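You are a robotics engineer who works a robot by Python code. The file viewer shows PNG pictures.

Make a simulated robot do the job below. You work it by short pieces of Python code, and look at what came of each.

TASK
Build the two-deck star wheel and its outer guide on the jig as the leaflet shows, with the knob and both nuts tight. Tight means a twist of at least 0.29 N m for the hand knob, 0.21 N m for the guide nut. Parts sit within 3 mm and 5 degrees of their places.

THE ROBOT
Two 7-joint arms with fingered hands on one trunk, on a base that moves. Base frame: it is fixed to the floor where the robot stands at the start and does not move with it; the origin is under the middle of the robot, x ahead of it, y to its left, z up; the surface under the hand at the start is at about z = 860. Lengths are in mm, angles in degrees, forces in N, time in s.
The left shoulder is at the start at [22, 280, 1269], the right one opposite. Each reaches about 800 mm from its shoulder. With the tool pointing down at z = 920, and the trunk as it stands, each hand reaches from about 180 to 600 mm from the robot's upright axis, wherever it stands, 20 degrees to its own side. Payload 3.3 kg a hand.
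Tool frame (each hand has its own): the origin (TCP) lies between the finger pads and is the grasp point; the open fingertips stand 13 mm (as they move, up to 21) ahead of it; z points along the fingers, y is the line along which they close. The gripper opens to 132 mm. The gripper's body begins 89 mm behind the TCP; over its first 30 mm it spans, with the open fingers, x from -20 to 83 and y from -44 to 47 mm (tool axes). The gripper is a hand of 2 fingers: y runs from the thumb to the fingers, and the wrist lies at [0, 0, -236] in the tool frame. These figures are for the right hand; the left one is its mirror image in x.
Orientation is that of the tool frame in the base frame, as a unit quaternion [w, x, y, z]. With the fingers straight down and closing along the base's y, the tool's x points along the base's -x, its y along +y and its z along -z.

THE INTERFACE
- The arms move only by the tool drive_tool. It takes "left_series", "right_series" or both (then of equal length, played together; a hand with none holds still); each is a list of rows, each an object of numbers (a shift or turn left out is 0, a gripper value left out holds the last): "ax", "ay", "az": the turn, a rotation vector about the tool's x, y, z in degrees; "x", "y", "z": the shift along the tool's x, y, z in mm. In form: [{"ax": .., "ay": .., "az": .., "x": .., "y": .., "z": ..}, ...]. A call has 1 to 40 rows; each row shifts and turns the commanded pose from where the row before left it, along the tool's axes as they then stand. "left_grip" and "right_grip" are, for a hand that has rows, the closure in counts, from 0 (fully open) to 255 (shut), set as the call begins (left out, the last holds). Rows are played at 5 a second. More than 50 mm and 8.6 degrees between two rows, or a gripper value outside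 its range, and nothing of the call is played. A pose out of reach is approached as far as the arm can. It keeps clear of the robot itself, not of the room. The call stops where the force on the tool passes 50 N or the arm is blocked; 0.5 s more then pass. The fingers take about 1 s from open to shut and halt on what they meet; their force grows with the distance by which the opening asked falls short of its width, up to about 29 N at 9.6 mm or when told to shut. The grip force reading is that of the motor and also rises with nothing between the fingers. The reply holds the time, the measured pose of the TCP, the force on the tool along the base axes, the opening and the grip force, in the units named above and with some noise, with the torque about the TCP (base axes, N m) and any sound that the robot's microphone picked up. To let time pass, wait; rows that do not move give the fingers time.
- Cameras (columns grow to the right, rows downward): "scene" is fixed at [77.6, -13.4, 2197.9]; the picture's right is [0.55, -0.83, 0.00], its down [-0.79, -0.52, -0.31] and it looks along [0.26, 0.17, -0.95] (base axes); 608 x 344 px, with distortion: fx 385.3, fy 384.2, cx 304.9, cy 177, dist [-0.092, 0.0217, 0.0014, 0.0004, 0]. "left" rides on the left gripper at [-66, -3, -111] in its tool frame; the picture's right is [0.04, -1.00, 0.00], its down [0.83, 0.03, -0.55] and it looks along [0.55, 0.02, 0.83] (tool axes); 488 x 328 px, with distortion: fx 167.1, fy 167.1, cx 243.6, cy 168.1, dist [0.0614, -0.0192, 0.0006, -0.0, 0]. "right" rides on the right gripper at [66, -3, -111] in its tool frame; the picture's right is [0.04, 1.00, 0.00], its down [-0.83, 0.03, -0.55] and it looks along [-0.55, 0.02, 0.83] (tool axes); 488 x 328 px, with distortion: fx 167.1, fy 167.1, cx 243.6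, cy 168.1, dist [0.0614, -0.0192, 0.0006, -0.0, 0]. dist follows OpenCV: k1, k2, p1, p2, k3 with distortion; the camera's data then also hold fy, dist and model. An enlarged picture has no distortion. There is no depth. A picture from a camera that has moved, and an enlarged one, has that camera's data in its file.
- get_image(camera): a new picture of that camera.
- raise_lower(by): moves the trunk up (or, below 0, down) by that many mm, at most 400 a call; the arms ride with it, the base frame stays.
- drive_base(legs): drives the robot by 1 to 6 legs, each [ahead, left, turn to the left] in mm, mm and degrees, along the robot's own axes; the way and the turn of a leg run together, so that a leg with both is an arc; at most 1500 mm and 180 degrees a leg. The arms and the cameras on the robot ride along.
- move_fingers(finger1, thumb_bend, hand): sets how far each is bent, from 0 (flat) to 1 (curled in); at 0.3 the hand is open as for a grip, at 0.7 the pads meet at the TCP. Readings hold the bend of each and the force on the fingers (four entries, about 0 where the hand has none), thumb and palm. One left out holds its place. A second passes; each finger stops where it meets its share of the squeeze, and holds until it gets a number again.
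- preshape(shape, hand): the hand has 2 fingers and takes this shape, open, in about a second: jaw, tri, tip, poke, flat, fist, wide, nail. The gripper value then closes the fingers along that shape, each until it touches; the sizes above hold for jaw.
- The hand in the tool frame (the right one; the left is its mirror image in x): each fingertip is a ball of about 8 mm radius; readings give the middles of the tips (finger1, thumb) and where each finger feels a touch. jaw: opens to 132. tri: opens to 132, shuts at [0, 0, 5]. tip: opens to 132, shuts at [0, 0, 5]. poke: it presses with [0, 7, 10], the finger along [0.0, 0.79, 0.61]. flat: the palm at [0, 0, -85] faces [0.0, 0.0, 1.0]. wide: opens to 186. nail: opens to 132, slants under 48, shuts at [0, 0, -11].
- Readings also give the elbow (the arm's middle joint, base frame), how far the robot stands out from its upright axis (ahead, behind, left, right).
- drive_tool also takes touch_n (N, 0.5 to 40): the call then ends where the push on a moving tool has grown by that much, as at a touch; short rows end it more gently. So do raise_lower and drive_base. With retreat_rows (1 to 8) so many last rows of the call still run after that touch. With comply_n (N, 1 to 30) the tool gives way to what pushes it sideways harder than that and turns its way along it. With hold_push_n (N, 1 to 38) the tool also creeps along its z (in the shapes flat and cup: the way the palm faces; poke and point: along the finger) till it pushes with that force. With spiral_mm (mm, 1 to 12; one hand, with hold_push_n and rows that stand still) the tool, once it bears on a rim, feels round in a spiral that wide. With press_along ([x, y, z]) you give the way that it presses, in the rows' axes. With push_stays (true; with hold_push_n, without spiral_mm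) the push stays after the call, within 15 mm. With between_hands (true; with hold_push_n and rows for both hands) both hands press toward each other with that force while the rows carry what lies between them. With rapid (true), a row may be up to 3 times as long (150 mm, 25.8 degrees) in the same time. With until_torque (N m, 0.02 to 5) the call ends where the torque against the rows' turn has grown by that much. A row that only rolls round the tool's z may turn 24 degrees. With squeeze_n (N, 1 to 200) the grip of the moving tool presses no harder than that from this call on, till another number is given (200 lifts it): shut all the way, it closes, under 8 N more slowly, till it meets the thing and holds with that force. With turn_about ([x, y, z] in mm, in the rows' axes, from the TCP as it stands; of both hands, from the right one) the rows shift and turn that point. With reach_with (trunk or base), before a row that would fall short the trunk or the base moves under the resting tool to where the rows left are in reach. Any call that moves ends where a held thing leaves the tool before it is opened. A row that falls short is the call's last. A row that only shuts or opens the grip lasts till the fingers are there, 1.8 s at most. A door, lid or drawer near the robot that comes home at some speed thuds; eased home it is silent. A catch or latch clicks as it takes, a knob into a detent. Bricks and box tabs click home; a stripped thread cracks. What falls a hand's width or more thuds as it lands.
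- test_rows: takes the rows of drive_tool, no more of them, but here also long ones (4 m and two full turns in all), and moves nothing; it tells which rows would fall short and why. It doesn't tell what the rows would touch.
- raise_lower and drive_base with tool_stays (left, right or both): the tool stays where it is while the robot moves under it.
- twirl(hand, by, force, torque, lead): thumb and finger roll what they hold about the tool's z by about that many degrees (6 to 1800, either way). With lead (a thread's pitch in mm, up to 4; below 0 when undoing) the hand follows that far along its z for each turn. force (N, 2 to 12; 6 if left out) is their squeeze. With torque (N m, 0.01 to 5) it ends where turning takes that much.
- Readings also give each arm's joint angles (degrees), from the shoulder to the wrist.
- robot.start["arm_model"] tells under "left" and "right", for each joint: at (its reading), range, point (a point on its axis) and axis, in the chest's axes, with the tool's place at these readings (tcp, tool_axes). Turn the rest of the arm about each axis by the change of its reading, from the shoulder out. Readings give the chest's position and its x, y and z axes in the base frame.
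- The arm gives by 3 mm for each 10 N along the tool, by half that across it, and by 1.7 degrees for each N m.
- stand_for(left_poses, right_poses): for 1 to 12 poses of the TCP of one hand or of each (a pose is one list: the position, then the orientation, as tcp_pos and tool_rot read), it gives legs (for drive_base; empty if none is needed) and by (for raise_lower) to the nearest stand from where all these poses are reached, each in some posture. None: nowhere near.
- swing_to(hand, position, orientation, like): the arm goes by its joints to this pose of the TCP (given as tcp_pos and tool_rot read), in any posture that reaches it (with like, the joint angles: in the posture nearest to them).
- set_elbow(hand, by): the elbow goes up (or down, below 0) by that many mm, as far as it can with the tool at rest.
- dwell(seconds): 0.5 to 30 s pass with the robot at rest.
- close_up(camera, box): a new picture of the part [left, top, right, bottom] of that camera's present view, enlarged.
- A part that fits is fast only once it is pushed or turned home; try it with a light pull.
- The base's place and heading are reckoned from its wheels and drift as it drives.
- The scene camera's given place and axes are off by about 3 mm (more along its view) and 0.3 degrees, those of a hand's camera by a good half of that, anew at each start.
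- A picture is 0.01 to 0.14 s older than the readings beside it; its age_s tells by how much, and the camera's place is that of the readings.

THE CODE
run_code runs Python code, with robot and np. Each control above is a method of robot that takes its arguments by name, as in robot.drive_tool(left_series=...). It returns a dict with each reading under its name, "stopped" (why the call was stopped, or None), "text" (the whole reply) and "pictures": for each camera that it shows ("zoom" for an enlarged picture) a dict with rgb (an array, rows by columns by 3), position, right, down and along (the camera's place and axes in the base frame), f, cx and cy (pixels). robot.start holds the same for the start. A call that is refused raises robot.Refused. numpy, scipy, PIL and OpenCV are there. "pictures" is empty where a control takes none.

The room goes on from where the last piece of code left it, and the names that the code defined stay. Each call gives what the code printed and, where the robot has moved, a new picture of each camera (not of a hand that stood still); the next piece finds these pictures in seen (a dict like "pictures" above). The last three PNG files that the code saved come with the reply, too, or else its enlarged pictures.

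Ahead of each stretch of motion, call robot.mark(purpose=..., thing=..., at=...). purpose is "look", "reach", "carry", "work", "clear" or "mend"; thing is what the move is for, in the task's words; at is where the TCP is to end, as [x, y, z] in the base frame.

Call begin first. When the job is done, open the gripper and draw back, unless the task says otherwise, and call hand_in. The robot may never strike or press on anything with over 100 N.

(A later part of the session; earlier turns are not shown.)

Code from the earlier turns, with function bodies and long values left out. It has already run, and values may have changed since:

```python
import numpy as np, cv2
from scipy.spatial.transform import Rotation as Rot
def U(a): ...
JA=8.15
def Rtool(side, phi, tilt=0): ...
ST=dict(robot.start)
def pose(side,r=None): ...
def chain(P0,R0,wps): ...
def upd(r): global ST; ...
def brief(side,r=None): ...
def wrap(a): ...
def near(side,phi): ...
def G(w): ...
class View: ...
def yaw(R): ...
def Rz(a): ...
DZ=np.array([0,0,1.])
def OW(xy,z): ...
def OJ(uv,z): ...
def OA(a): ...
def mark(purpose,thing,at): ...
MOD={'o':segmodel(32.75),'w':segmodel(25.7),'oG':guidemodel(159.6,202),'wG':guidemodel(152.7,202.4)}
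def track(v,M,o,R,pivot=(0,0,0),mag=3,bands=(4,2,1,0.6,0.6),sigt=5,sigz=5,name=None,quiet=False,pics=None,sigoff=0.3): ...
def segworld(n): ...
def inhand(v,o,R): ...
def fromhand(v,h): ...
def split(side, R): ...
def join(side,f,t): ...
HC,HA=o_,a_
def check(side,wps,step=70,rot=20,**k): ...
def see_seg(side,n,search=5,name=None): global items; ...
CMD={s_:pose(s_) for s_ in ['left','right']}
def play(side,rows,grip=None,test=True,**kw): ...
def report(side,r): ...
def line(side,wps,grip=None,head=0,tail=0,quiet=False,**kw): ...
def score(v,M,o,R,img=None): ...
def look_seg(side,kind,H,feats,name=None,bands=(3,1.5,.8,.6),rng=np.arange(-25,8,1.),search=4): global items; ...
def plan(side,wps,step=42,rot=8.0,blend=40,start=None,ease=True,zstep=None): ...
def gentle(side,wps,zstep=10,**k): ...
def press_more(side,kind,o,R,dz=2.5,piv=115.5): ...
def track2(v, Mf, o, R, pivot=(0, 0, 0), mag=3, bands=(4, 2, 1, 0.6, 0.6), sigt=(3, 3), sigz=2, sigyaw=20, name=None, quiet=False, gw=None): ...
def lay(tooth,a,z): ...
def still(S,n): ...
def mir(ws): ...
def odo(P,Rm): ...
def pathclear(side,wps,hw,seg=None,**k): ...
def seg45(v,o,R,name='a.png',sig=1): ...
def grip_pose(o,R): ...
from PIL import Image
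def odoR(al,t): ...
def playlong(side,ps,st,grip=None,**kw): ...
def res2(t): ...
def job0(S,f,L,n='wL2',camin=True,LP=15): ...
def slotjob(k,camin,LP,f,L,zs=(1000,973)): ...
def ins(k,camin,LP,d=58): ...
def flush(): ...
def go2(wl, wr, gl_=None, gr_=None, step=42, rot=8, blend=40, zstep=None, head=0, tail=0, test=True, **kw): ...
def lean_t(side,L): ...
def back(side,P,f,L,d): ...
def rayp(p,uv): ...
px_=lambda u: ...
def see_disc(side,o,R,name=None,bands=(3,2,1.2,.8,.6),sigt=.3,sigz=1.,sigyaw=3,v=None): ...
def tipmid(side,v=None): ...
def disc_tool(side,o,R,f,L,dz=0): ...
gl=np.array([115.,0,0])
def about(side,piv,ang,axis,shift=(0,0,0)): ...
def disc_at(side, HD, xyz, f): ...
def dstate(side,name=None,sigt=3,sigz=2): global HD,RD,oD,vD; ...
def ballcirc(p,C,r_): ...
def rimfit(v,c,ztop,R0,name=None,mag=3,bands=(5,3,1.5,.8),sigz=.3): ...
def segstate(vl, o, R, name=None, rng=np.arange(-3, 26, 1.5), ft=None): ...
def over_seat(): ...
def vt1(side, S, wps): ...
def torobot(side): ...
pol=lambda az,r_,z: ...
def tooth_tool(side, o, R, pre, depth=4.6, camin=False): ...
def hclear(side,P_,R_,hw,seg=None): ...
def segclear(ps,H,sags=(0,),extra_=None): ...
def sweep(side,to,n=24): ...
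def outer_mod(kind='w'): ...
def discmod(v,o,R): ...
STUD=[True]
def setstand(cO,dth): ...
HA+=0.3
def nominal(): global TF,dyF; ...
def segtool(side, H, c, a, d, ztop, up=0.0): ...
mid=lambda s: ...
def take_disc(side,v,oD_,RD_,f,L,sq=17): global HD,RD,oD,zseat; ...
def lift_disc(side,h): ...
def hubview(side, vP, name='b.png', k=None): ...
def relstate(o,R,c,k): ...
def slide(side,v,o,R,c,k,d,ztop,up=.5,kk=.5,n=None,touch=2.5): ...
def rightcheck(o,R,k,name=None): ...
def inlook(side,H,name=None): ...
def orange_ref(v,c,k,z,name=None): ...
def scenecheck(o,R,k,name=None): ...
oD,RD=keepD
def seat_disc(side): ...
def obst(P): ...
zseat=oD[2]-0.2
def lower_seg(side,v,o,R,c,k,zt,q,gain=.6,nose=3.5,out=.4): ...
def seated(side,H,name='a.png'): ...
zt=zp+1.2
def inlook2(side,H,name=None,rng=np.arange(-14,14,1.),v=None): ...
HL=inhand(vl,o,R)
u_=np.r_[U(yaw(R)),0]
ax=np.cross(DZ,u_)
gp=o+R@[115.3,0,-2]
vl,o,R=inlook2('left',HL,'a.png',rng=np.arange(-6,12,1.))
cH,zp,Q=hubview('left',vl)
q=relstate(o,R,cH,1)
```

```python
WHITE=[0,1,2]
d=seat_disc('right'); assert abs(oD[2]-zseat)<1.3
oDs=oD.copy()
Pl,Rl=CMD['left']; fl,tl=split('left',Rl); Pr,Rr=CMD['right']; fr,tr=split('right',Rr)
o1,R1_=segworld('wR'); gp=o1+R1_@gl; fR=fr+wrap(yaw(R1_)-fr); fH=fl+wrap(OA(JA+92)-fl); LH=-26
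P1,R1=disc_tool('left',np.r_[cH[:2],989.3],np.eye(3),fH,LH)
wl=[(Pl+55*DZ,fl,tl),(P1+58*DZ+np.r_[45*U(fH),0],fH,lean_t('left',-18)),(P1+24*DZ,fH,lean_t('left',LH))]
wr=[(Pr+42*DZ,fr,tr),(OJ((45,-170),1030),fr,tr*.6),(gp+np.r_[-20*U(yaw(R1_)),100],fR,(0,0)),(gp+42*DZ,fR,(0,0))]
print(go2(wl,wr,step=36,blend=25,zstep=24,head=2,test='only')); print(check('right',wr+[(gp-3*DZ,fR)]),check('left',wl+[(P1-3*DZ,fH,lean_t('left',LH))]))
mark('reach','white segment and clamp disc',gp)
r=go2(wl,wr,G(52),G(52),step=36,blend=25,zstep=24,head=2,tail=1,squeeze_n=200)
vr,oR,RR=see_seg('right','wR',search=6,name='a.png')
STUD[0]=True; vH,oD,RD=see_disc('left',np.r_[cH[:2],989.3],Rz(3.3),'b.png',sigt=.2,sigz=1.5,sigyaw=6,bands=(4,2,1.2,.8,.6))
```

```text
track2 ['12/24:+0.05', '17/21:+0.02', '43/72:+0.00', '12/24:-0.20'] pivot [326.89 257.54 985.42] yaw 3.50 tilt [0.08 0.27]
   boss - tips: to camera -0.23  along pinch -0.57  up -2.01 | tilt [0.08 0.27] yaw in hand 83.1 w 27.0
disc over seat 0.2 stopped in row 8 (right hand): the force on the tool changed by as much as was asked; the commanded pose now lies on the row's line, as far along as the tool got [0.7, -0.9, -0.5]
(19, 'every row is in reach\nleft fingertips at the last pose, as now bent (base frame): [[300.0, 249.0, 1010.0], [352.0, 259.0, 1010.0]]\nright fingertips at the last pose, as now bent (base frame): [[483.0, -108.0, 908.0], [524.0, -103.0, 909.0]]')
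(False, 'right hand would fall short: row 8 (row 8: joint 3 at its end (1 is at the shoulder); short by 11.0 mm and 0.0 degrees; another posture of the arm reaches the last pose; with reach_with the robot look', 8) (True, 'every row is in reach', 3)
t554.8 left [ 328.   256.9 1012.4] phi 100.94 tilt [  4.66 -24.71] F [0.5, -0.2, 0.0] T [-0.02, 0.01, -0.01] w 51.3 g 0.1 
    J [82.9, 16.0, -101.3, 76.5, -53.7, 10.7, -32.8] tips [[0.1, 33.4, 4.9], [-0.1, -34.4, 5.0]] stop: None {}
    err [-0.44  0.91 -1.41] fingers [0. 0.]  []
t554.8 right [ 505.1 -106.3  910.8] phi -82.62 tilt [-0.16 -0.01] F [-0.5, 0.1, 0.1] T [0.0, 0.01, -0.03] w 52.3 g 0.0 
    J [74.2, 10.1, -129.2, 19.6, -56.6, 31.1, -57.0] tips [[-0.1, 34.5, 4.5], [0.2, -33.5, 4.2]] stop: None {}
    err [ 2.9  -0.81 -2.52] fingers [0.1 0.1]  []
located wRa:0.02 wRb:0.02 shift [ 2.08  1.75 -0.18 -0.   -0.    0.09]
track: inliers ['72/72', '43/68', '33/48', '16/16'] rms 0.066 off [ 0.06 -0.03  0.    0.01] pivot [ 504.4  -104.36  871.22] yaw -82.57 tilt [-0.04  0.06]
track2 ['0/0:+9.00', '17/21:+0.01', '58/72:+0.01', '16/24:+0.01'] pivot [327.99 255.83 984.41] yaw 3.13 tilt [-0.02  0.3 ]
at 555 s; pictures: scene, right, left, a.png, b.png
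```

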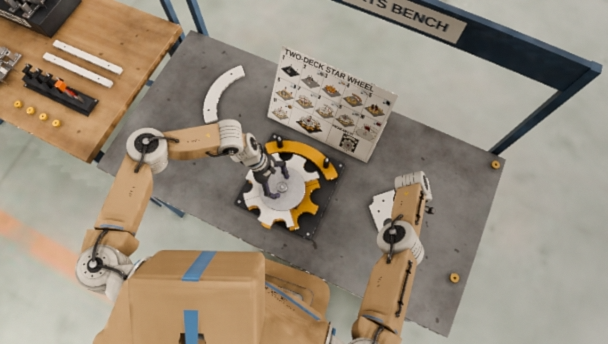

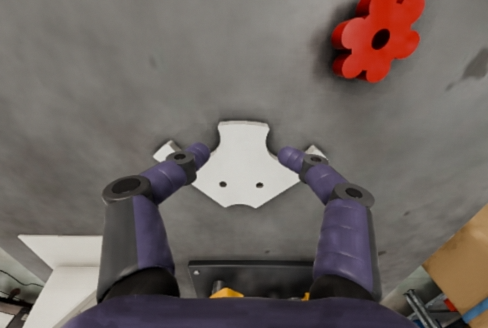

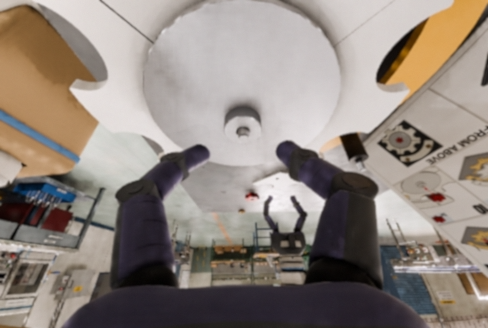

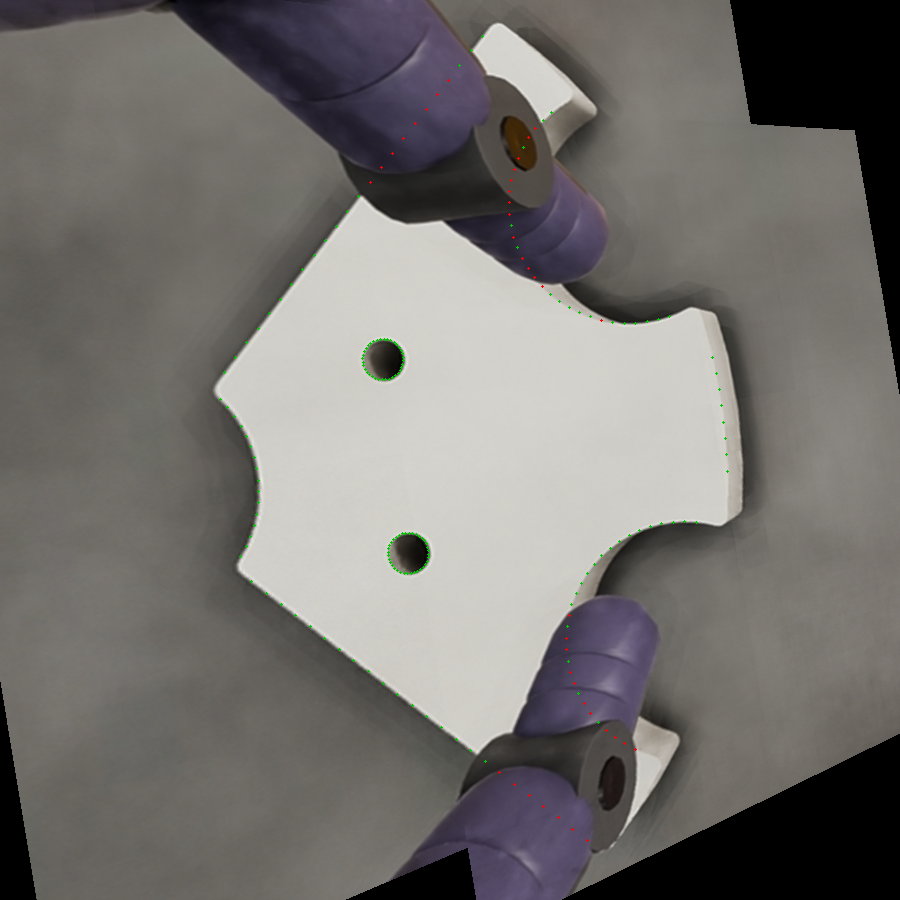

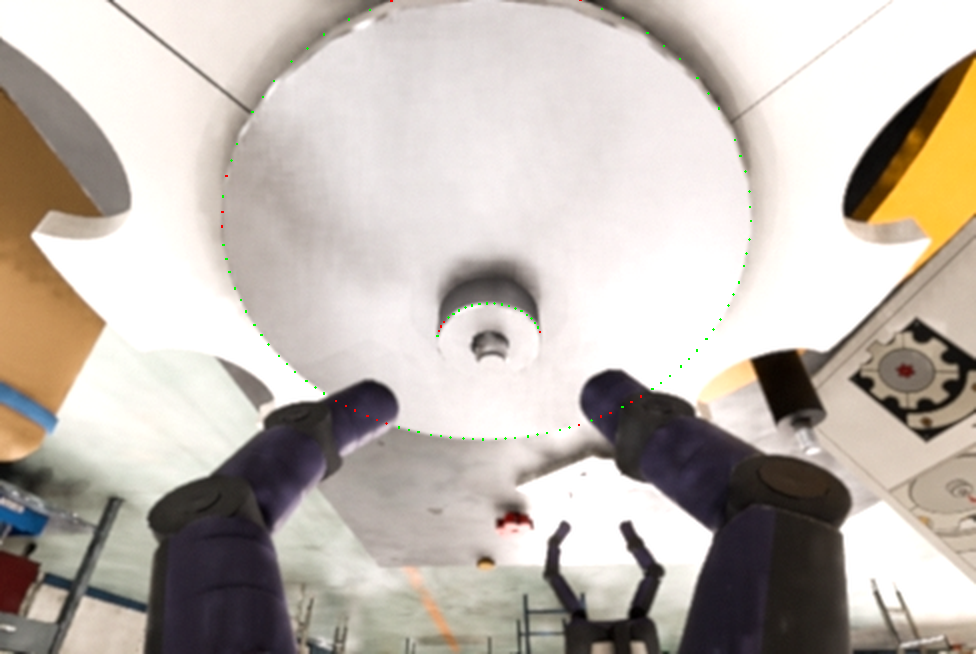

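```python
gp=oR+RR@gl; fR=near('right',yaw(RR))
for L in(0,5,10,14):
    Rt_=join('right',fR,(0,L)); Pt_=np.r_[gp[:2],gp[2]-10+8]-Rt_@[0,0,5]
    rows=chain(*pose('right'),[(Pt_+18*DZ,Rt_),(Pt_+5*DZ,Rt_),(Pt_-4*DZ,Rt_)]); print(L,robot.test_rows(right_series=rows)['text'].split('\n')[0][:420])
print(ST['right_elbow'],ST['chest position'],ST['trunk travel left (down, up)'])
print({j['at']:j['range'] for j in robot.start['arm_model']['right']['joints']} if 'joints' in robot.start['arm_model']['right'] else robot.start['arm_model']['right'])
```

```text
0 right hand would fall short: row 3 (row 3: joint 3 at its end (1 is at the shoulder); short by 8.0 mm and 0.0 degrees; another posture of the arm reaches the last pose; with reach_with the robot looks for a place from which the rows are in reach)
5 right hand would fall short: row 2, 3 (row 2: joint 3 at its end (1 is at the shoulder); short by 11.0 mm and 0.0 degrees; another posture of the arm reaches the last pose; with reach_with the robot looks for a place from which the rows are in reach)
10 right hand would fall short: row 1, 2, 3 (row 1: joint 3 at its end (1 is at the shoulder); short by 5.0 mm and 3.0 degrees; another posture of the arm reaches the last pose; with reach_with the robot looks for a place from which the rows are in reach)
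14 right hand would fall short: row 1, 2, 3 (row 1: joint 3 at its end (1 is at the shoulder); short by 9.0 mm and 6.0 degrees; another posture of the arm reaches the last pose; with reach_with the robot looks for a place from which the rows are in reach)
[296.0, -126.2, 1287.8] [-62.4, 93.9, 1386.6] [-668.0, 93.0]
{'at': [130.24, -9.71, -89.28, 88.81, -83.69, 39.0, 101.02], 'range': [[-66.0, 170.0], [-23.0, 147.0], [-147.0, 147.0], [2.0, 144.0], [-84.0, 84.0], [-115.0, 115.0], [-172.0, 172.0]], 'point': [[16.7, -216.8, 0.5], [16.7, -282.8, 0.3], [82.2, -268.2, 56.2], [231.4, -206.2, 183.7], [228.8, -6.1, 185.1], [273.3, 2.5, 130.7], [274.1, 2.7, 75.7]], 'axis': [[0.0, -1.0, -0.002], [0.648, 0.0016, -0.7617], [0.7507, 0.1674, 0.639], [-0.6463, -0.0139, 0.7629], [0.7534, 0.1469, 0.6409], [-0.1913, 0.9815, -0.0002], [0.0147, 0.0027, -0.9999]], 'slides': [False, False, False, False, False, False, False], 'tcp': [276.8, 3.2, -105.6], 'tool_axes': [[-0.9999, 0.0, -0.0147], [-0.0001, 1.0, 0.0027], [0.0147, 0.0027, -0.9999]]}
at 555 s; pictures: scene
```

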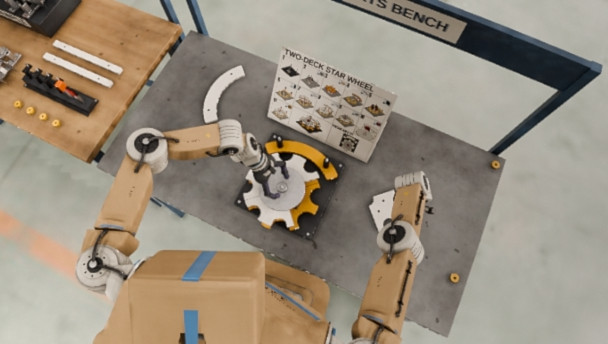

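```python
mark('reach','white segment',gp)
r=upd(robot.raise_lower(by=-35,tool_stays='both')); print(r['stopped'],ST['chest position'])
for s_ in CMD: CMD[s_]=pose(s_); brief(s_)
vr=View('right'); oR,RR=track(vr,MOD['w'],oR,RR,pivot=(115.5,0,0),bands=(5,3,1.5,.8,.6),sigt=0.3,sigz=2); gp=oR+RR@gl
Rt_=Rtool('right',fR); Pt_=np.r_[gp[:2],gp[2]+3]
print(robot.test_rows(right_series=chain(*pose('right'),[(Pt_+18*DZ,Rt_),(Pt_-6*DZ,Rt_)]))['text'].split('\n')[0][:200])
```

```text
None [-61.8, 93.6, 1352.1]
t556.1 left [ 328.   257.1 1012.7] phi 100.94 tilt [  4.66 -24.71] F [0.0, 0.3, 0.6] T [0.0, 0.0, 0.0] w 51.3 g 0.1 
    J [87.3, 17.2, -100.2, 80.4, -56.0, 12.3, -29.2] tips [[0.1, 33.4, 4.9], [-0.1, -34.4, 5.0]] stop: None {}
t556.1 right [ 504.5 -107.7  911.2] phi -82.62 tilt [-0.08 -0.09] F [-0.4, 0.3, -0.2] T [0.0, -0.01, 0.0] w 52.3 g 0.0 
    J [79.7, 17.4, -115.5, 32.2, -65.2, 17.8, -60.7] tips [[-0.1, 34.5, 4.5], [0.2, -33.5, 4.2]] stop: None {}
track: inliers ['72/72', '40/68', '30/48', '16/16'] rms 0.045 off [ 0.08 -0.01  0.01  0.02] pivot [ 503.94 -104.92  870.98] yaw -82.51 tilt [-0.04  0.06]
every row is in reach
at 556 s; pictures: scene, 5296_zoom.png, 5297_zoom.png
```

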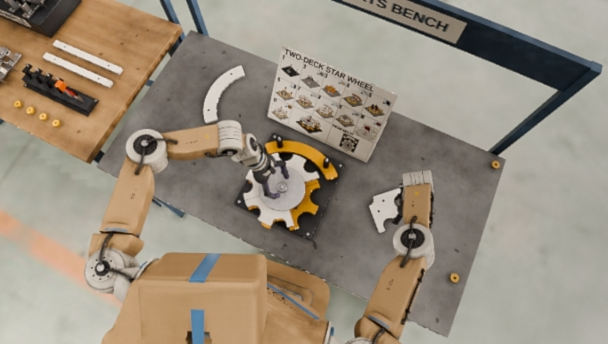

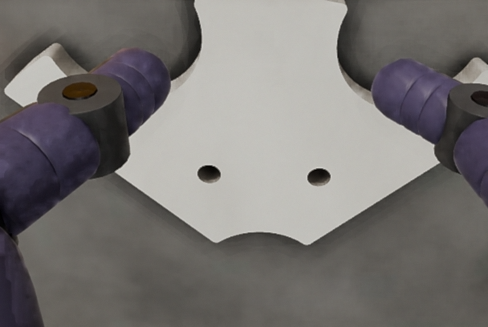

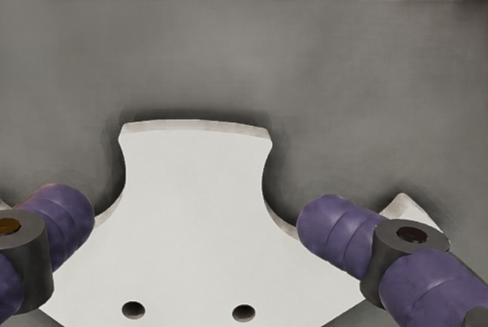

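```python
def grasp_flat2(side,kind,v,o,R,gl,phi,piv,w0,press=2.2):
    gp=o+R@gl; Rt=Rtool(side,phi); Pt=np.r_[gp[:2],gp[2]-10+13]; h=v.P[2]-Pt[2]
    r=line(side,[(Pt+min(h*.55,18)*DZ,Rt,2),(Pt+4*DZ,Rt,3),(Pt-2.8*DZ,Rt,3),(Pt-(2.8+press)*DZ,Rt,1)],touch_n=2.5,retreat_rows=1,grip=G(w0))
    v=View(side); o,R=track(v,MOD[kind],o,R,pivot=piv,sigt=0.3,bands=(5,2.5,1,.6)); d=v.R.T@(o+R@gl-v.P); print('grip point in tool',d)
    fz=ST[side+'_force'][2]
    r=play(side,[dict(x=float(d[0]*.7),y=float(d[1]*.5),z=float(np.clip((4.5-fz)*.3,0,1.5)))]+[dict(x=0.)]*8,grip=255); report(side,r); print(r.get(side+'_touch'))
    v=View(side); o,R=track(v,MOD[kind],o,R,pivot=piv,bands=(5,3,1.5,.6),sigt=.5); H=inhand(v,o,R); print('grip point',H[0]+H[1]@gl)
    return v,o,R,H
vr,o,R,HR=grasp_flat2('right','w',vr,oR,RR,gl,fR,(115.5,0,0),59)
gz=(HR[0]+HR[1]@gl)[2]
if gz>3.2: vr,o,R,HR=press_more('right','w',o,R,dz=min(2.5,gz-1.5))
gz=(HR[0]+HR[1]@gl)[2]; assert gz<3.4
Pc,Rc=CMD['right']; f0,t0=split('right',Rc)
mark('carry','white segment',OJ((0,-115),975))
r=gentle('right',[(Pc+14*DZ,f0,lean_t('right',-3)),(Pc+52*DZ+np.r_[20*U(OA(JA+170)),0],f0,lean_t('right',-7))],zstep=9,step=16,rot=2.4,blend=10)
vr,o,R,HR,_=look_seg('right','w',HR,None,rng=np.arange(-14,14,1.)); print('nose-down',np.degrees(np.arcsin(R[2,0])))
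f0,t0=split('right',CMD['right'][1]); Pe,fe,te=segtool('right',HR,OW(HC,0),OA(HA+270),70,985,up=2.8); print(Pe,fe-f0,te)
wl=[(OJ((35,-300),982),f0+(fe-f0)*.6,t0+(te-t0)*.6),(Pe,fe,te)]
pl,st=plan('right',wl,step=15,rot=2.4,blend=40,start=CMD['right'],zstep=10); c=segclear(pl,HR,(0,8,20)); print(len(pl),c); assert min(c[k] for k in('post','disc','block','deck','white','guide'))>8
ck=check('right',wl+[segtool('right',HR,OW(HC,0),OA(HA+270),0,983,up=5),segtool('right',HR,OW(HC,0),OA(HA+270),0,970,up=-8)]); print(ck); assert ck[0]
r=playlong('right',pl,st)
vr,o,R,HR,_=look_seg('right','w',HR,None,rng=np.arange(-10,10,1.)); print('nose-down',np.degrees(np.arcsin(R[2,0])))
```

```text
t558.8 right [ 504.9 -103.8  874.7] phi -82.62 tilt [-0.01  0.16] F [-0.4, 0.4, 0.1] T [0.01, 0.04, -0.01] w 58.9 g 0.1 
    J [74.0, 10.3, -127.5, 20.1, -56.7, 29.5, -57.4] tips [[-0.7, 37.2, 4.9], [-0.1, -38.6, 3.5]] stop: stopped in row 9 (right hand): the force on the tool changed by as much as was asked; the commanded pose now lies on the row's line, as far along as the tool got {}
    err [0. 0. 0.] fingers [0.1 0.1]  []
track: inliers ['72/72', '49/68', '36/48', '16/16'] rms 0.048 off [ 0.03 -0.04 -0.02  0.04] pivot [ 504.53 -104.81  870.99] yaw -82.53 tilt [-0.04  0.13]
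grip point in tool [0.51 0.07 2.95]
t560.6 right [ 504.1 -104.2  873.3] phi -82.62 tilt [-0.1   0.24] F [-0.1, -0.4, 2.1] T [-0.04, 0.08, 0.02] w 39.7 g 28.7 
    J [73.8, 9.9, -129.4, 19.6, -55.8, 31.1, -56.4] tips [[0.2, 27.7, 3.5], [0.8, -24.7, 4.3]] stop: None {}
    err [-0.49 -0.04  0.49] fingers [30.1 27.6] [-0.09, -0.33, 2.09] []
[[0.6, 23.7, 5.1], [-0.2, -20.0, 3.7]]
track: inliers ['72/72', '36/68', '36/48', '16/16'] rms 0.058 off [ 0.04 -0.06 -0.01 -0.  ] pivot [ 501.81 -104.86  871.42] yaw -83.34 tilt [-0.04  0.1 ]
grip point [-0.71  2.62  2.02]
t563.3 right [ 480.1 -103.5  927.1] phi -82.54 tilt [-1.09  6.74] F [0.1, 0.3, -0.9] T [-0.06, 0.02, -0.01] w 39.6 g 28.4 
    J [78.0, 31.6, -97.3, 52.5, -69.3, 5.8, -60.0] tips [[0.2, 27.7, 3.5], [0.8, -24.7, 4.3]] stop: None {}
    err [-4.38  0.7   1.83] fingers [27.  27.1]  []
track: inliers ['72/72', '33/68', '34/48', '16/16'] rms 0.062 off [ 0.05 -0.08  0.01 -0.01] pivot [ 476.96 -103.21  924.72] yaw -83.31 tilt [-0.19  0.84]
   sag in hand [-7.7   0.21] grip point [-0.25  2.7   2.25]
nose-down 0.8559268672165274
[354.84  71.84 984.36] 0.7188539959691695 [ -0.17 -10.5 ]
19 {'guide': 67.7, 'deck': 32.3, 'block': 23.2, 'hub': 70.0, 'post': 91.0, 'white': 50.2, 'disc': 16.5, 'low': 883.2}
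(True, 'every row is in reach', 5)
t568.3 right [353.1  72.6 983.6] phi -81.95 tilt [-1.54 10.4 ] F [0.3, 0.3, -1.4] T [-0.04, -0.02, 0.04] w 39.6 g 28.8 
    J [84.2, 22.5, -96.3, 91.6, -71.2, -3.4, -14.2] tips [[0.2, 27.7, 3.5], [0.8, -24.7, 4.3]] stop: None {}
    err [-1.74  0.76 -0.76] fingers [26.9 27.1]  []
track: inliers ['72/72', '33/68', '34/48', '16/16'] rms 0.072 off [ 0.05 -0.14  0.01 -0.02] pivot [350.59  72.25 981.12] yaw -82.66 tilt [-0.05 -1.08]
   sag in hand [-9.51  0.26] grip point [-0.23  2.68  2.4 ]
nose-down -1.0677229697550985
at 568 s; pictures: scene, right, 5326_zoom.png, 5327_zoom.png, 5328_zoom.png
```

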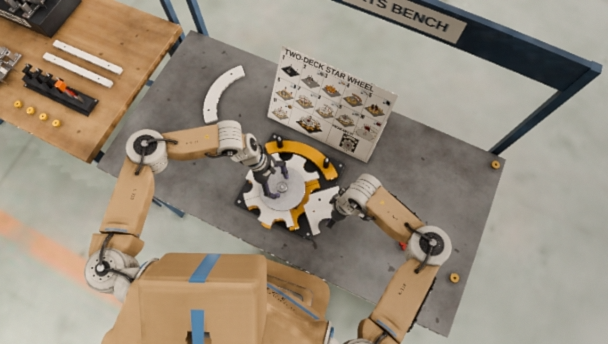

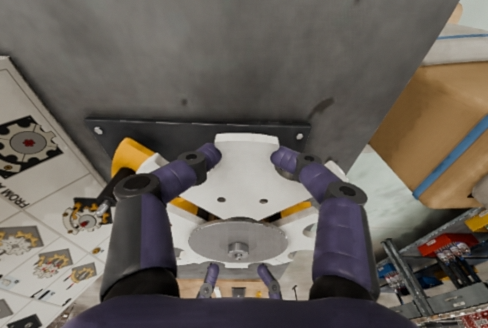

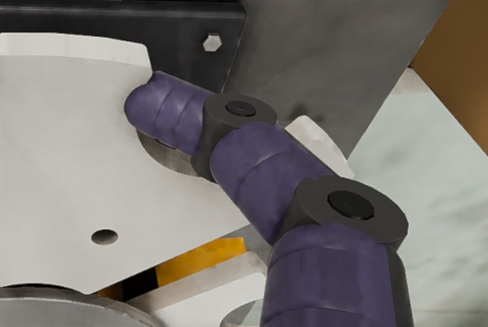

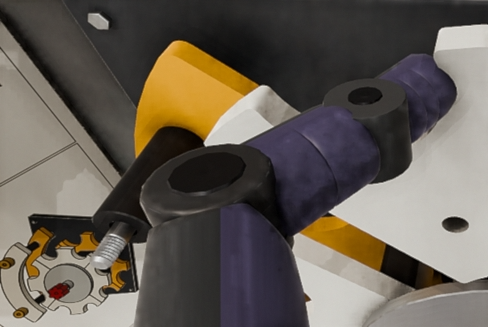

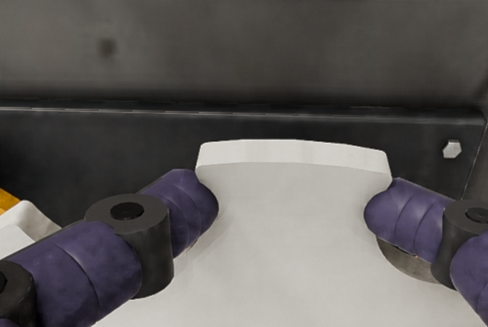

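```python
STUD[0]=True; vH,oD,RD=see_disc('left',oD,RD,None,sigt=.2,sigz=1.5)
d=take_disc('left',vH,oD,RD,fH,LH)
assert ST['left_gripper_width']>25 and d[2]>-2.6
cseat,zp,Q=hubview('right',View('right'))
Pc,Rc=CMD['left']; print(vD.P-Pc); mark('work','clamp disc',vD.P+14*DZ)
r=line('left',[(np.r_[Pc[:2],vD.P[2]+14.6],Rc,6)],tail=2); STUD[0]=False; d=dstate('left'); print('disc over seat %.1f'%(oD[2]-zseat))
vr,o,R,HR,_=look_seg('right','w',HR,None,rng=None)
cH,zp,Q=hubview('right',vr,k=3); q=relstate(o,R,cH,3); print('rise by right',cH[2]-cseat[2])
p=vr.z(cH,2.2); Image.fromarray(p['rgb']).resize((976,656),Image.LANCZOS).save('a.png')
```

```text
track2 ['0/0:+9.00', '14/22:-0.07', '58/72:-0.01', '16/24:+0.01'] pivot [328.76 255.53 984.41] yaw 3.32 tilt [-0.    0.34]
track2 ['0/0:+9.00', '13/22:-0.03', '53/72:-0.00', '24/24:-0.01'] pivot [328.36 254.94 984.94] yaw 3.21 tilt [-0.08  0.31]
track2 ['0/0:+9.00', '12/22:-0.00', '59/72:+0.01', '24/24:-0.02'] pivot [328.34 254.93 984.93] yaw 3.24 tilt [-0.08  0.31]
   boss - tips: to camera -0.98  along pinch -0.08  up -4.43 | tilt [-0.08  0.31] yaw in hand -97.6 w 51.3
stopped in row 3 (left hand): the force on the tool changed by as much as was asked; the commanded pose now lies on the row's line, as far along as the tool got
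track2 ['0/0:+9.00', '14/22:-0.03', '55/72:-0.00', '24/24:+0.01'] pivot [329.04 255.17 985.27] yaw 3.16 tilt [-0.06  0.3 ]
track2 ['0/0:+9.00', '12/22:-0.06', '53/72:-0.02', '24/24:+0.02'] pivot [329.01 255.2  985.34] yaw 3.20 tilt [-0.06  0.26]
   boss - tips: to camera 0.46  along pinch 0.71  up -1.93 | tilt [-0.06  0.26] yaw in hand -97.8 w 51.1
t571.8 left [329.2 255.5 990.9] phi 100.81 tilt [  4.8  -24.68] F [1.5, -0.5, 2.5] T [0.03, -0.04, 0.03] w 28.6 g 17.3 
    J [84.9, 16.3, -101.4, 77.9, -54.1, 11.4, -31.2] tips [[0.2, 21.1, 3.8], [0.6, -20.2, 4.1]] stop: None {}
    err [ 0.55 -1.38  0.41] fingers [13.7 16.1] [0.82, 0.22, 3.27] []
track2 ['0/0:+9.00', '10/22:-0.44', '53/72:-0.01', '24/24:-0.01'] pivot [328.46 255.56 984.66] yaw 3.23 tilt [-0.12  0.25]
   boss - tips: to camera 1.88  along pinch 1.08  up -1.34 | tilt [-0.12  0.25] yaw in hand -97.6 w 28.6
track2 ['46/54:+0.00', '34/42:-0.00'] pivot [326.91 256.98 978.36] yaw 3.18 tilt [-0.01 -0.12]
hub [326.91 257.  ] pin tips 970.0 disc bottom 971.4 disc tilt [-0.01 -0.12]
[ 0.2  -0.23  0.01]
t573.5 left [ 328.8  256.2 1003.4] phi 100.90 tilt [  4.82 -24.69] F [-0.1, -0.7, -3.1] T [-0.03, 0.02, 0.04] w 26.9 g 17.4 
    J [86.3, 16.8, -100.5, 79.3, -55.5, 11.9, -30.1] tips [[-0.5, 19.7, 3.6], [-0.2, -21.5, 5.3]] stop: None {}
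    err [-0.46 -0.   -1.72] fingers [14.9 15.1] [0.52, -0.78, -2.91] []
track2 ['22/24:+0.05', '11/21:-0.05', '45/72:+0.06', '24/24:-0.06'] pivot [328.44 255.73 996.15] yaw 2.55 tilt [0.12 2.41]
   boss - tips: to camera 1.75  along pinch 0.00  up -2.13 | tilt [0.12 2.41] yaw in hand -98.4 w 26.9
disc over seat 11.5
track: inliers ['72/72', '32/68', '34/48', '16/16'] rms 0.074 off [ 0.06 -0.19 -0.01  0.  ] pivot [350.88  71.9  980.99] yaw -82.67 tilt [-0.07 -0.89]
   sag in hand [-9.7   0.27] grip point [-0.14  2.7   2.35]
track2 ['44/54:-0.02', '35/42:+0.02'] pivot [327.09 256.99 990.39] yaw 2.43 tilt [0.29 2.  ]
pin 6 off (radial, sideways) [1.63 1.28] r 2.99 e 0.19
pin 7 off (radial, sideways) [1.21 1.04] r 2.94 e 0.16
hub [327.05 256.75] pin tips 970.5 disc bottom 983.4 disc tilt [0.29 2.  ]
segment: out 70.89 side -0.09 yaw -0.06 | top at holes 981.9 nose 982.4 tooth 981.0 roll 0.2
rise by right 12.03229718474131
at 574 s; pictures: scene, left, b.png, a.png
```

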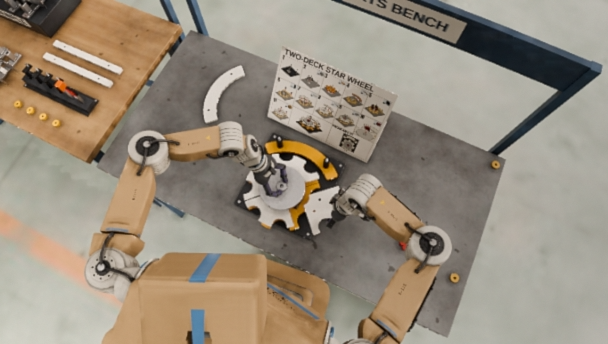

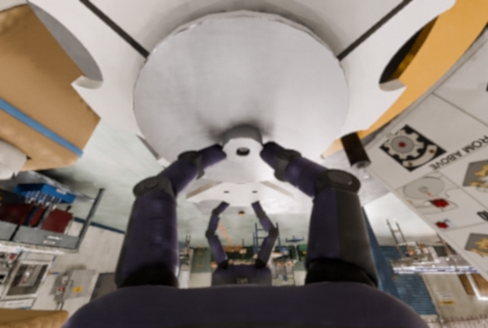

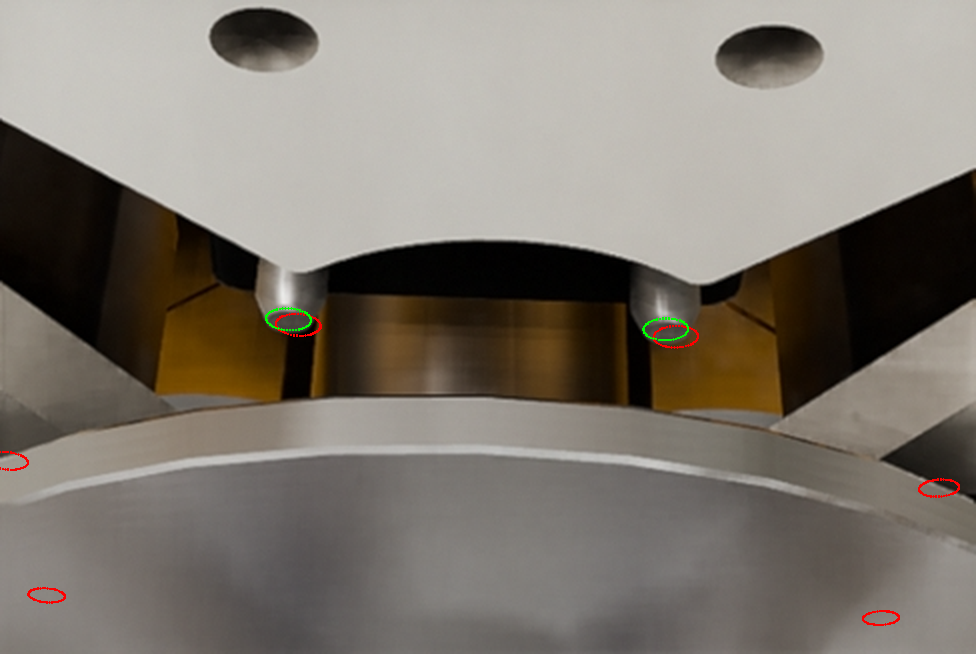

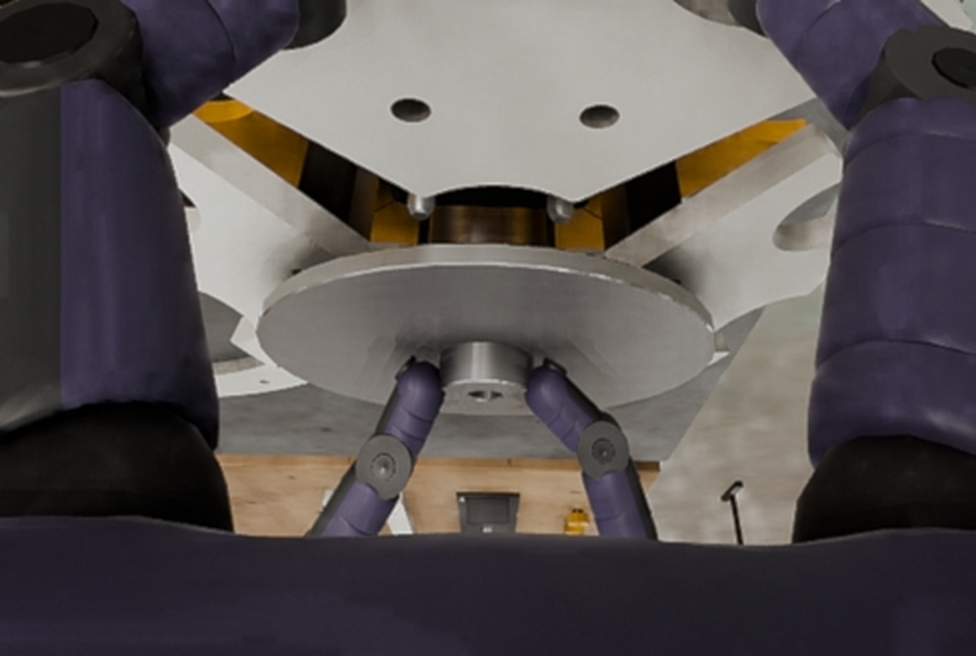

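```python
HA+=0.55; side3=np.r_[0.55*U(OA(HA+360)),0]; zp=cseat[2]-1.4; dzp=zp-cH[2]
mark('carry','white segment',OW(HC+115*U(HA+270),972))
r=slide('right',vr,o,R,cH+side3,3,18,zp+12.4,up=0.4); assert r['stopped'] is None
vr,o,R,HR,_=look_seg('right','w',HR,None,rng=np.arange(-4,4,1.),name=None)
d=dstate('left'); cH,_,Q=hubview('right',vr); zp=cH[2]+dzp; q=relstate(o,R,cH+side3,3); print('pins',zp)
r=slide('right',vr,o,R,cH+side3,3,0.9,zp+12.1,up=0.2,kk=0.3); 
vr,o,R=inlook2('right',HR,'a.png',rng=np.arange(-4,5,1.)); d=dstate('left'); cH,_,Q=hubview('right',vr); zp=cH[2]+dzp; q=relstate(o,R,cH+side3,3); print('pins',zp,'by hold:',end=''); relstate(*fromhand(vr,HR),cH+side3,3); q2=scenecheck(o,R,3,'b.png')
```

```text
t576.3 right [348.8 124.6 983.8] phi -81.38 tilt [-1.72  9.91] F [-0.1, 0.1, -0.4] T [-0.05, -0.02, -0.01] w 39.6 g 29.2 
    J [84.5, 11.8, -96.4, 81.5, -71.8, -2.1, -13.8] tips [[0.2, 27.7, 3.5], [0.8, -24.7, 4.3]] stop: None {}
    err [-0.02  0.13 -0.43] fingers [27.  27.2]  []
track: inliers ['70/72', '34/68', '20/48', '0/16'] rms 0.085 off [ 0.02 -0.08 -0.02  0.  ] pivot [346.32 125.07 981.51] yaw -82.06 tilt [ 0.  -0.2]
   sag in hand [-9.92  0.23] grip point [-0.34  2.61  2.56]
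track2 ['21/24:+0.01', '10/21:-0.39', '48/72:+0.03', '24/24:-0.06'] pivot [328.56 255.83 996.26] yaw 2.52 tilt [-0.25  1.9 ]
   boss - tips: to camera 1.71  along pinch 0.21  up -2.06 | tilt [-0.25  1.9 ] yaw in hand -98.4 w 27.1
track2 ['50/60:-0.02', '33/36:+0.02'] pivot [327.35 257.48 990.37] yaw 2.54 tilt [-0.06  1.45]
hub [327.36 257.31] pin tips 970.4 disc bottom 983.4 disc tilt [-0.06  1.45]
segment: out 18.09 side -0.05 yaw 0.00 | top at holes 981.7 nose 981.8 tooth 981.5 roll 0.0
pins 969.9448644200082
t577.7 right [345.5 141.6 982.5] phi -81.38 tilt [-1.72  9.91] F [0.4, -0.7, 0.0] T [-0.02, 0.03, -0.01] w 39.6 g 29.3 
    J [84.6, 8.2, -96.6, 77.9, -71.8, -1.6, -13.7] tips [[0.2, 27.7, 3.5], [0.8, -24.7, 4.3]] stop: None {}
    err [-1.16 -0.08 -1.84] fingers [27.1 27.1]  []
track2 ['32/68:+0.00', '7/24:+0.02'] pivot [343.05 142.45 978.13] yaw -81.93 tilt [-0.06  0.28]
pitch change -1.0
track2 ['22/24:+0.03', '10/21:-0.39', '44/72:+0.05', '24/24:-0.06'] pivot [328.51 255.83 996.26] yaw 2.63 tilt [-0.37  1.91]
   boss - tips: to camera 1.67  along pinch 0.23  up -2.07 | tilt [-0.37  1.91] yaw in hand -98.3 w 27.1
track2 ['48/60:-0.01', '33/36:+0.01'] pivot [326.96 256.75 989.6 ] yaw 2.41 tilt [-0.18  1.53]
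hub [326.98 256.56] pin tips 969.6 disc bottom 982.6 disc tilt [-0.18  1.53]
segment: out -0.08 side -0.53 yaw 0.12 | top at holes 980.3 nose 980.2 tooth 980.6 roll 0.0
pins 969.1658612458336 by hold:segment: out -0.01 side -0.47 yaw 0.04 | top at holes 980.7 nose 980.8 tooth 980.6 roll 0.0
track2 ['6/54:-0.86', '32/42:-0.02'] pivot [346.91 250.89 988.48] yaw 1.55 tilt [-0.23  1.9 ]
track2 ['26/68:+0.02', '21/24:+0.04'] pivot [357.59 150.54 979.86] yaw -82.70 tilt [-0.07  0.29]
scene sees: segment: out 0.66 side -2.08 yaw 0.07 | top at holes 979.6 nose 979.5 tooth 979.9 roll 0.0
at 578 s; pictures: scene, right, a.png, b.png
```

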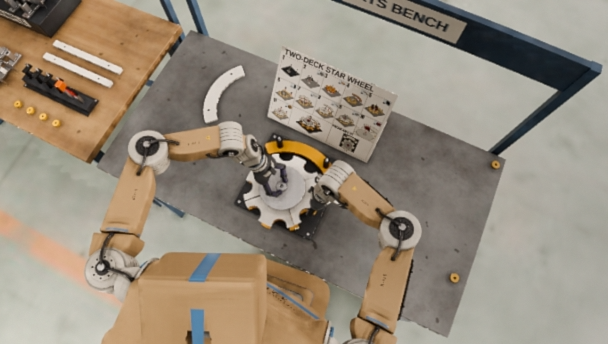

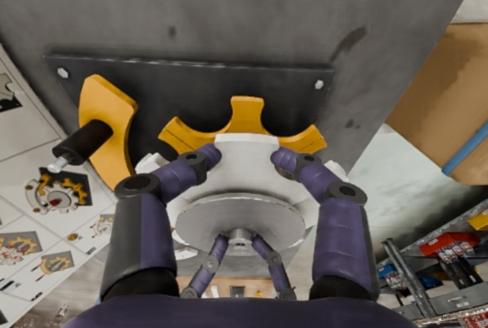

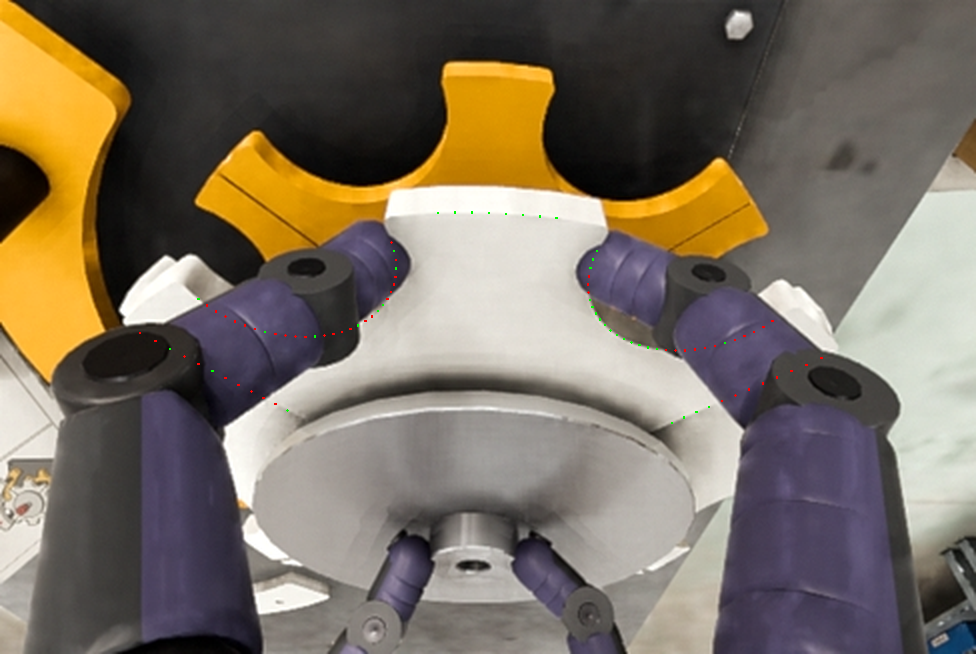

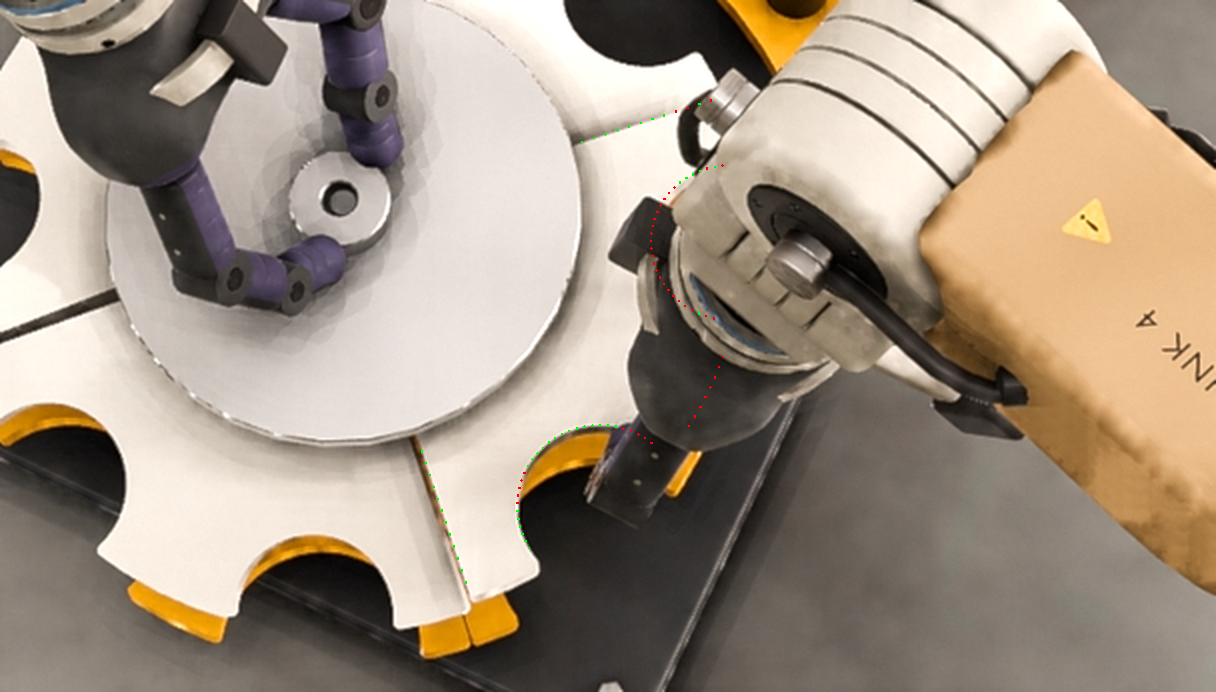

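```python
zt=zp+1.3; mark('work','white segment',vr.P-10*DZ)
r=lower_seg('right',vr,o,R,cH,3,zt,q,gain=.85,out=.8,nose=4.5)
vr,o,R=inlook2('right',HR,'a.png',rng=np.arange(-3,16,1.)); d=dstate('left'); cH,_,Q=hubview('right',vr); q=relstate(o,R,cH+side3,3); print('seat level',cH[2]+dzp+1.2)
```

```text
down 10.16383956072093
t579.4 right [347.  141.7 976.2] phi -81.48 tilt [-0.89  5.45] F [-2.7, 0.9, -1.0] T [0.01, 0.02, 0.06] w 39.7 g 29.3 
    J [87.0, 3.1, -102.7, 73.3, -71.2, 1.6, -12.1] tips [[0.2, 27.7, 3.5], [0.8, -24.7, 4.3]] stop: None {}
    err [0.61 0.18 2.93] fingers [28.3 26.8]  []
track2 ['38/68:+0.02', '10/24:+0.00'] pivot [343.95 141.95 970.88] yaw -81.96 tilt [-0.13  0.39]
pitch change 4.0
track2 ['21/24:+0.02', '12/21:-0.10', '47/72:+0.03', '24/24:-0.06'] pivot [328.45 255.77 996.35] yaw 2.55 tilt [-0.3   2.31]
   boss - tips: to camera 1.63  along pinch 0.20  up -2.07 | tilt [-0.3   2.31] yaw in hand -98.4 w 27.1
track2 ['45/60:-0.02', '33/36:+0.01'] pivot [326.94 256.99 990.31] yaw 2.22 tilt [-0.3   1.86]
hub [326.97 256.76] pin tips 970.2 disc bottom 983.3 disc tilt [-0.3   1.86]
segment: out 0.74 side 0.30 yaw 0.10 | top at holes 973.0 nose 972.7 tooth 973.4 roll 0.1
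seat level 971.083418787826
at 579 s; pictures: scene, right, a.png
```

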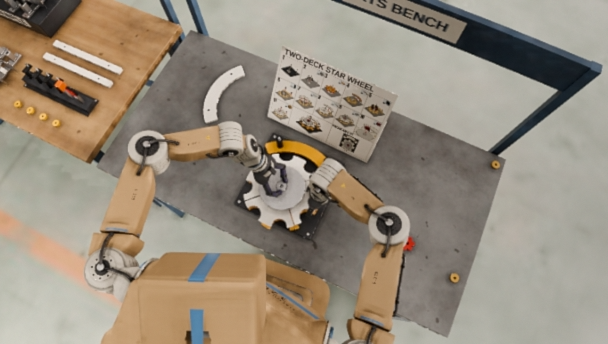

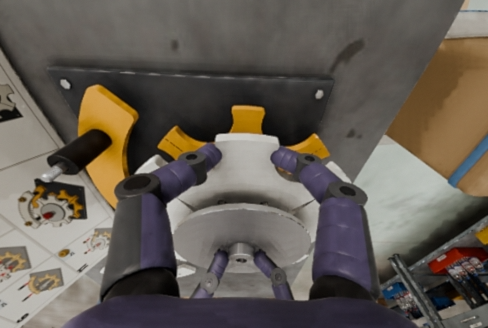

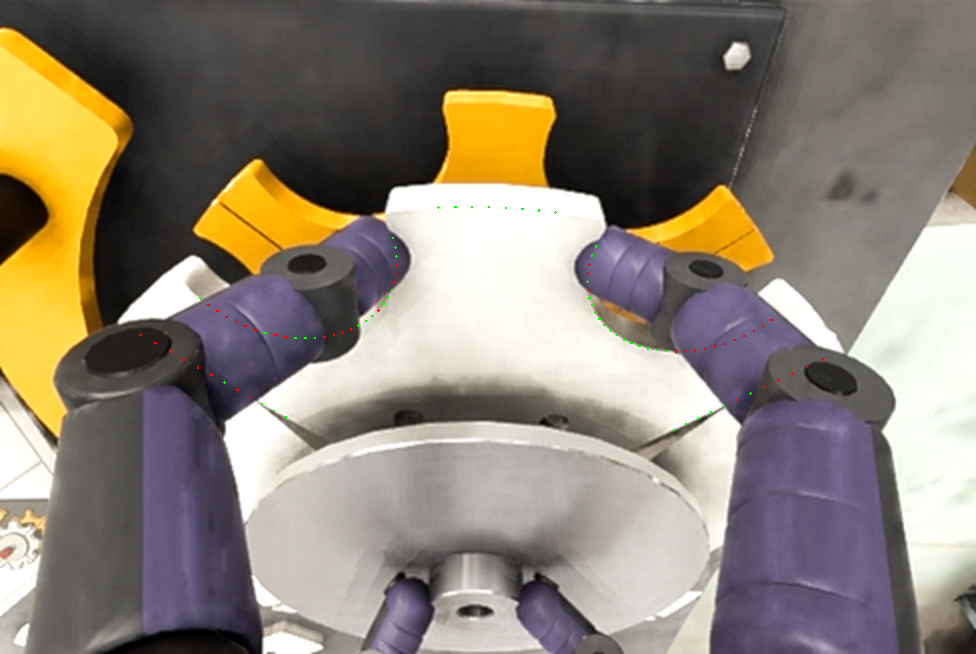

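```python
Pc,Rc=CMD['right']; r=line('right',[(Pc+np.array([-0.6,0.1,-1.4]),Rc,2)],touch_n=4,tail=1)
HR=inhand(vr,o,R); vr,o,R=inlook2('right',HR,None,rng=np.arange(-3,5,1.)); cH,_,Q=hubview('right',vr); q=relstate(o,R,cH+side3,3); print('seat level',cH[2]+dzp+1.2)
d=seat_disc('left'); WHITE=[0,1,2,3]
vr,o,R=inlook2('right',HR,None,rng=np.arange(-3,5,1.)); cH,_,Q=hubview('right',vr); q=relstate(o,R,cH+side3,3)
p=vr.z(cH+[0,-40,0],2.6); Image.fromarray(p['rgb']).resize((976,656),Image.LANCZOS).save('a.png')
```

```text
t580.8 right [347.7 141.9 973.7] phi -81.49 tilt [-1.05  5.44] F [-0.7, 1.8, 0.0] T [0.03, 0.03, 0.01] w 39.7 g 29.0 
    J [86.6, 3.1, -102.8, 73.1, -70.9, 1.4, -12.2] tips [[0.2, 27.7, 3.5], [0.8, -24.7, 4.3]] stop: None {}
    err [ 1.44  0.38 -0.21] fingers [27.9 27.4]  []
track2 ['35/68:-0.00', '13/24:+0.02'] pivot [344.52 142.35 968.55] yaw -82.14 tilt [ 0.12 -0.53]
pitch change 1.0
track2 ['42/60:+0.00', '34/36:+0.01'] pivot [327.67 257.64 990.82] yaw 2.63 tilt [-0.19  1.91]
hub [327.69 257.4 ] pin tips 970.7 disc bottom 983.8 disc tilt [-0.19  1.91]
segment: out 1.00 side 0.30 yaw -0.08 | top at holes 971.6 nose 971.9 tooth 971.1 roll -0.0
seat level 971.5894595233137
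track2 ['18/24:-0.07', '11/21:-0.14', '52/72:-0.02', '24/24:-0.01'] pivot [327.95 255.29 984.77] yaw 2.29 tilt [-0.05  0.19]
   boss - tips: to camera 1.43  along pinch 0.39  up -1.69 | tilt [-0.05  0.19] yaw in hand -98.5 w 27.5
disc over seat 0.1 None [1.9, -1.5, 3.6]
track2 ['36/68:-0.02', '12/24:-0.02'] pivot [344.4  142.16 968.68] yaw -82.05 tilt [ 0.13 -0.36]
pitch change 0.0
track2 ['50/60:+0.00', '33/36:-0.01'] pivot [327.44 257.79 978.74] yaw 2.47 tilt [ 0.08 -0.12]
hub [327.43 257.81] pin tips 970.2 disc bottom 971.7 disc tilt [ 0.08 -0.12]
segment: out 1.60 side 0.28 yaw 0.01 | top at holes 971.6 nose 971.8 tooth 971.2 roll -0.1
at 583 s; pictures: scene, left, a.png
```

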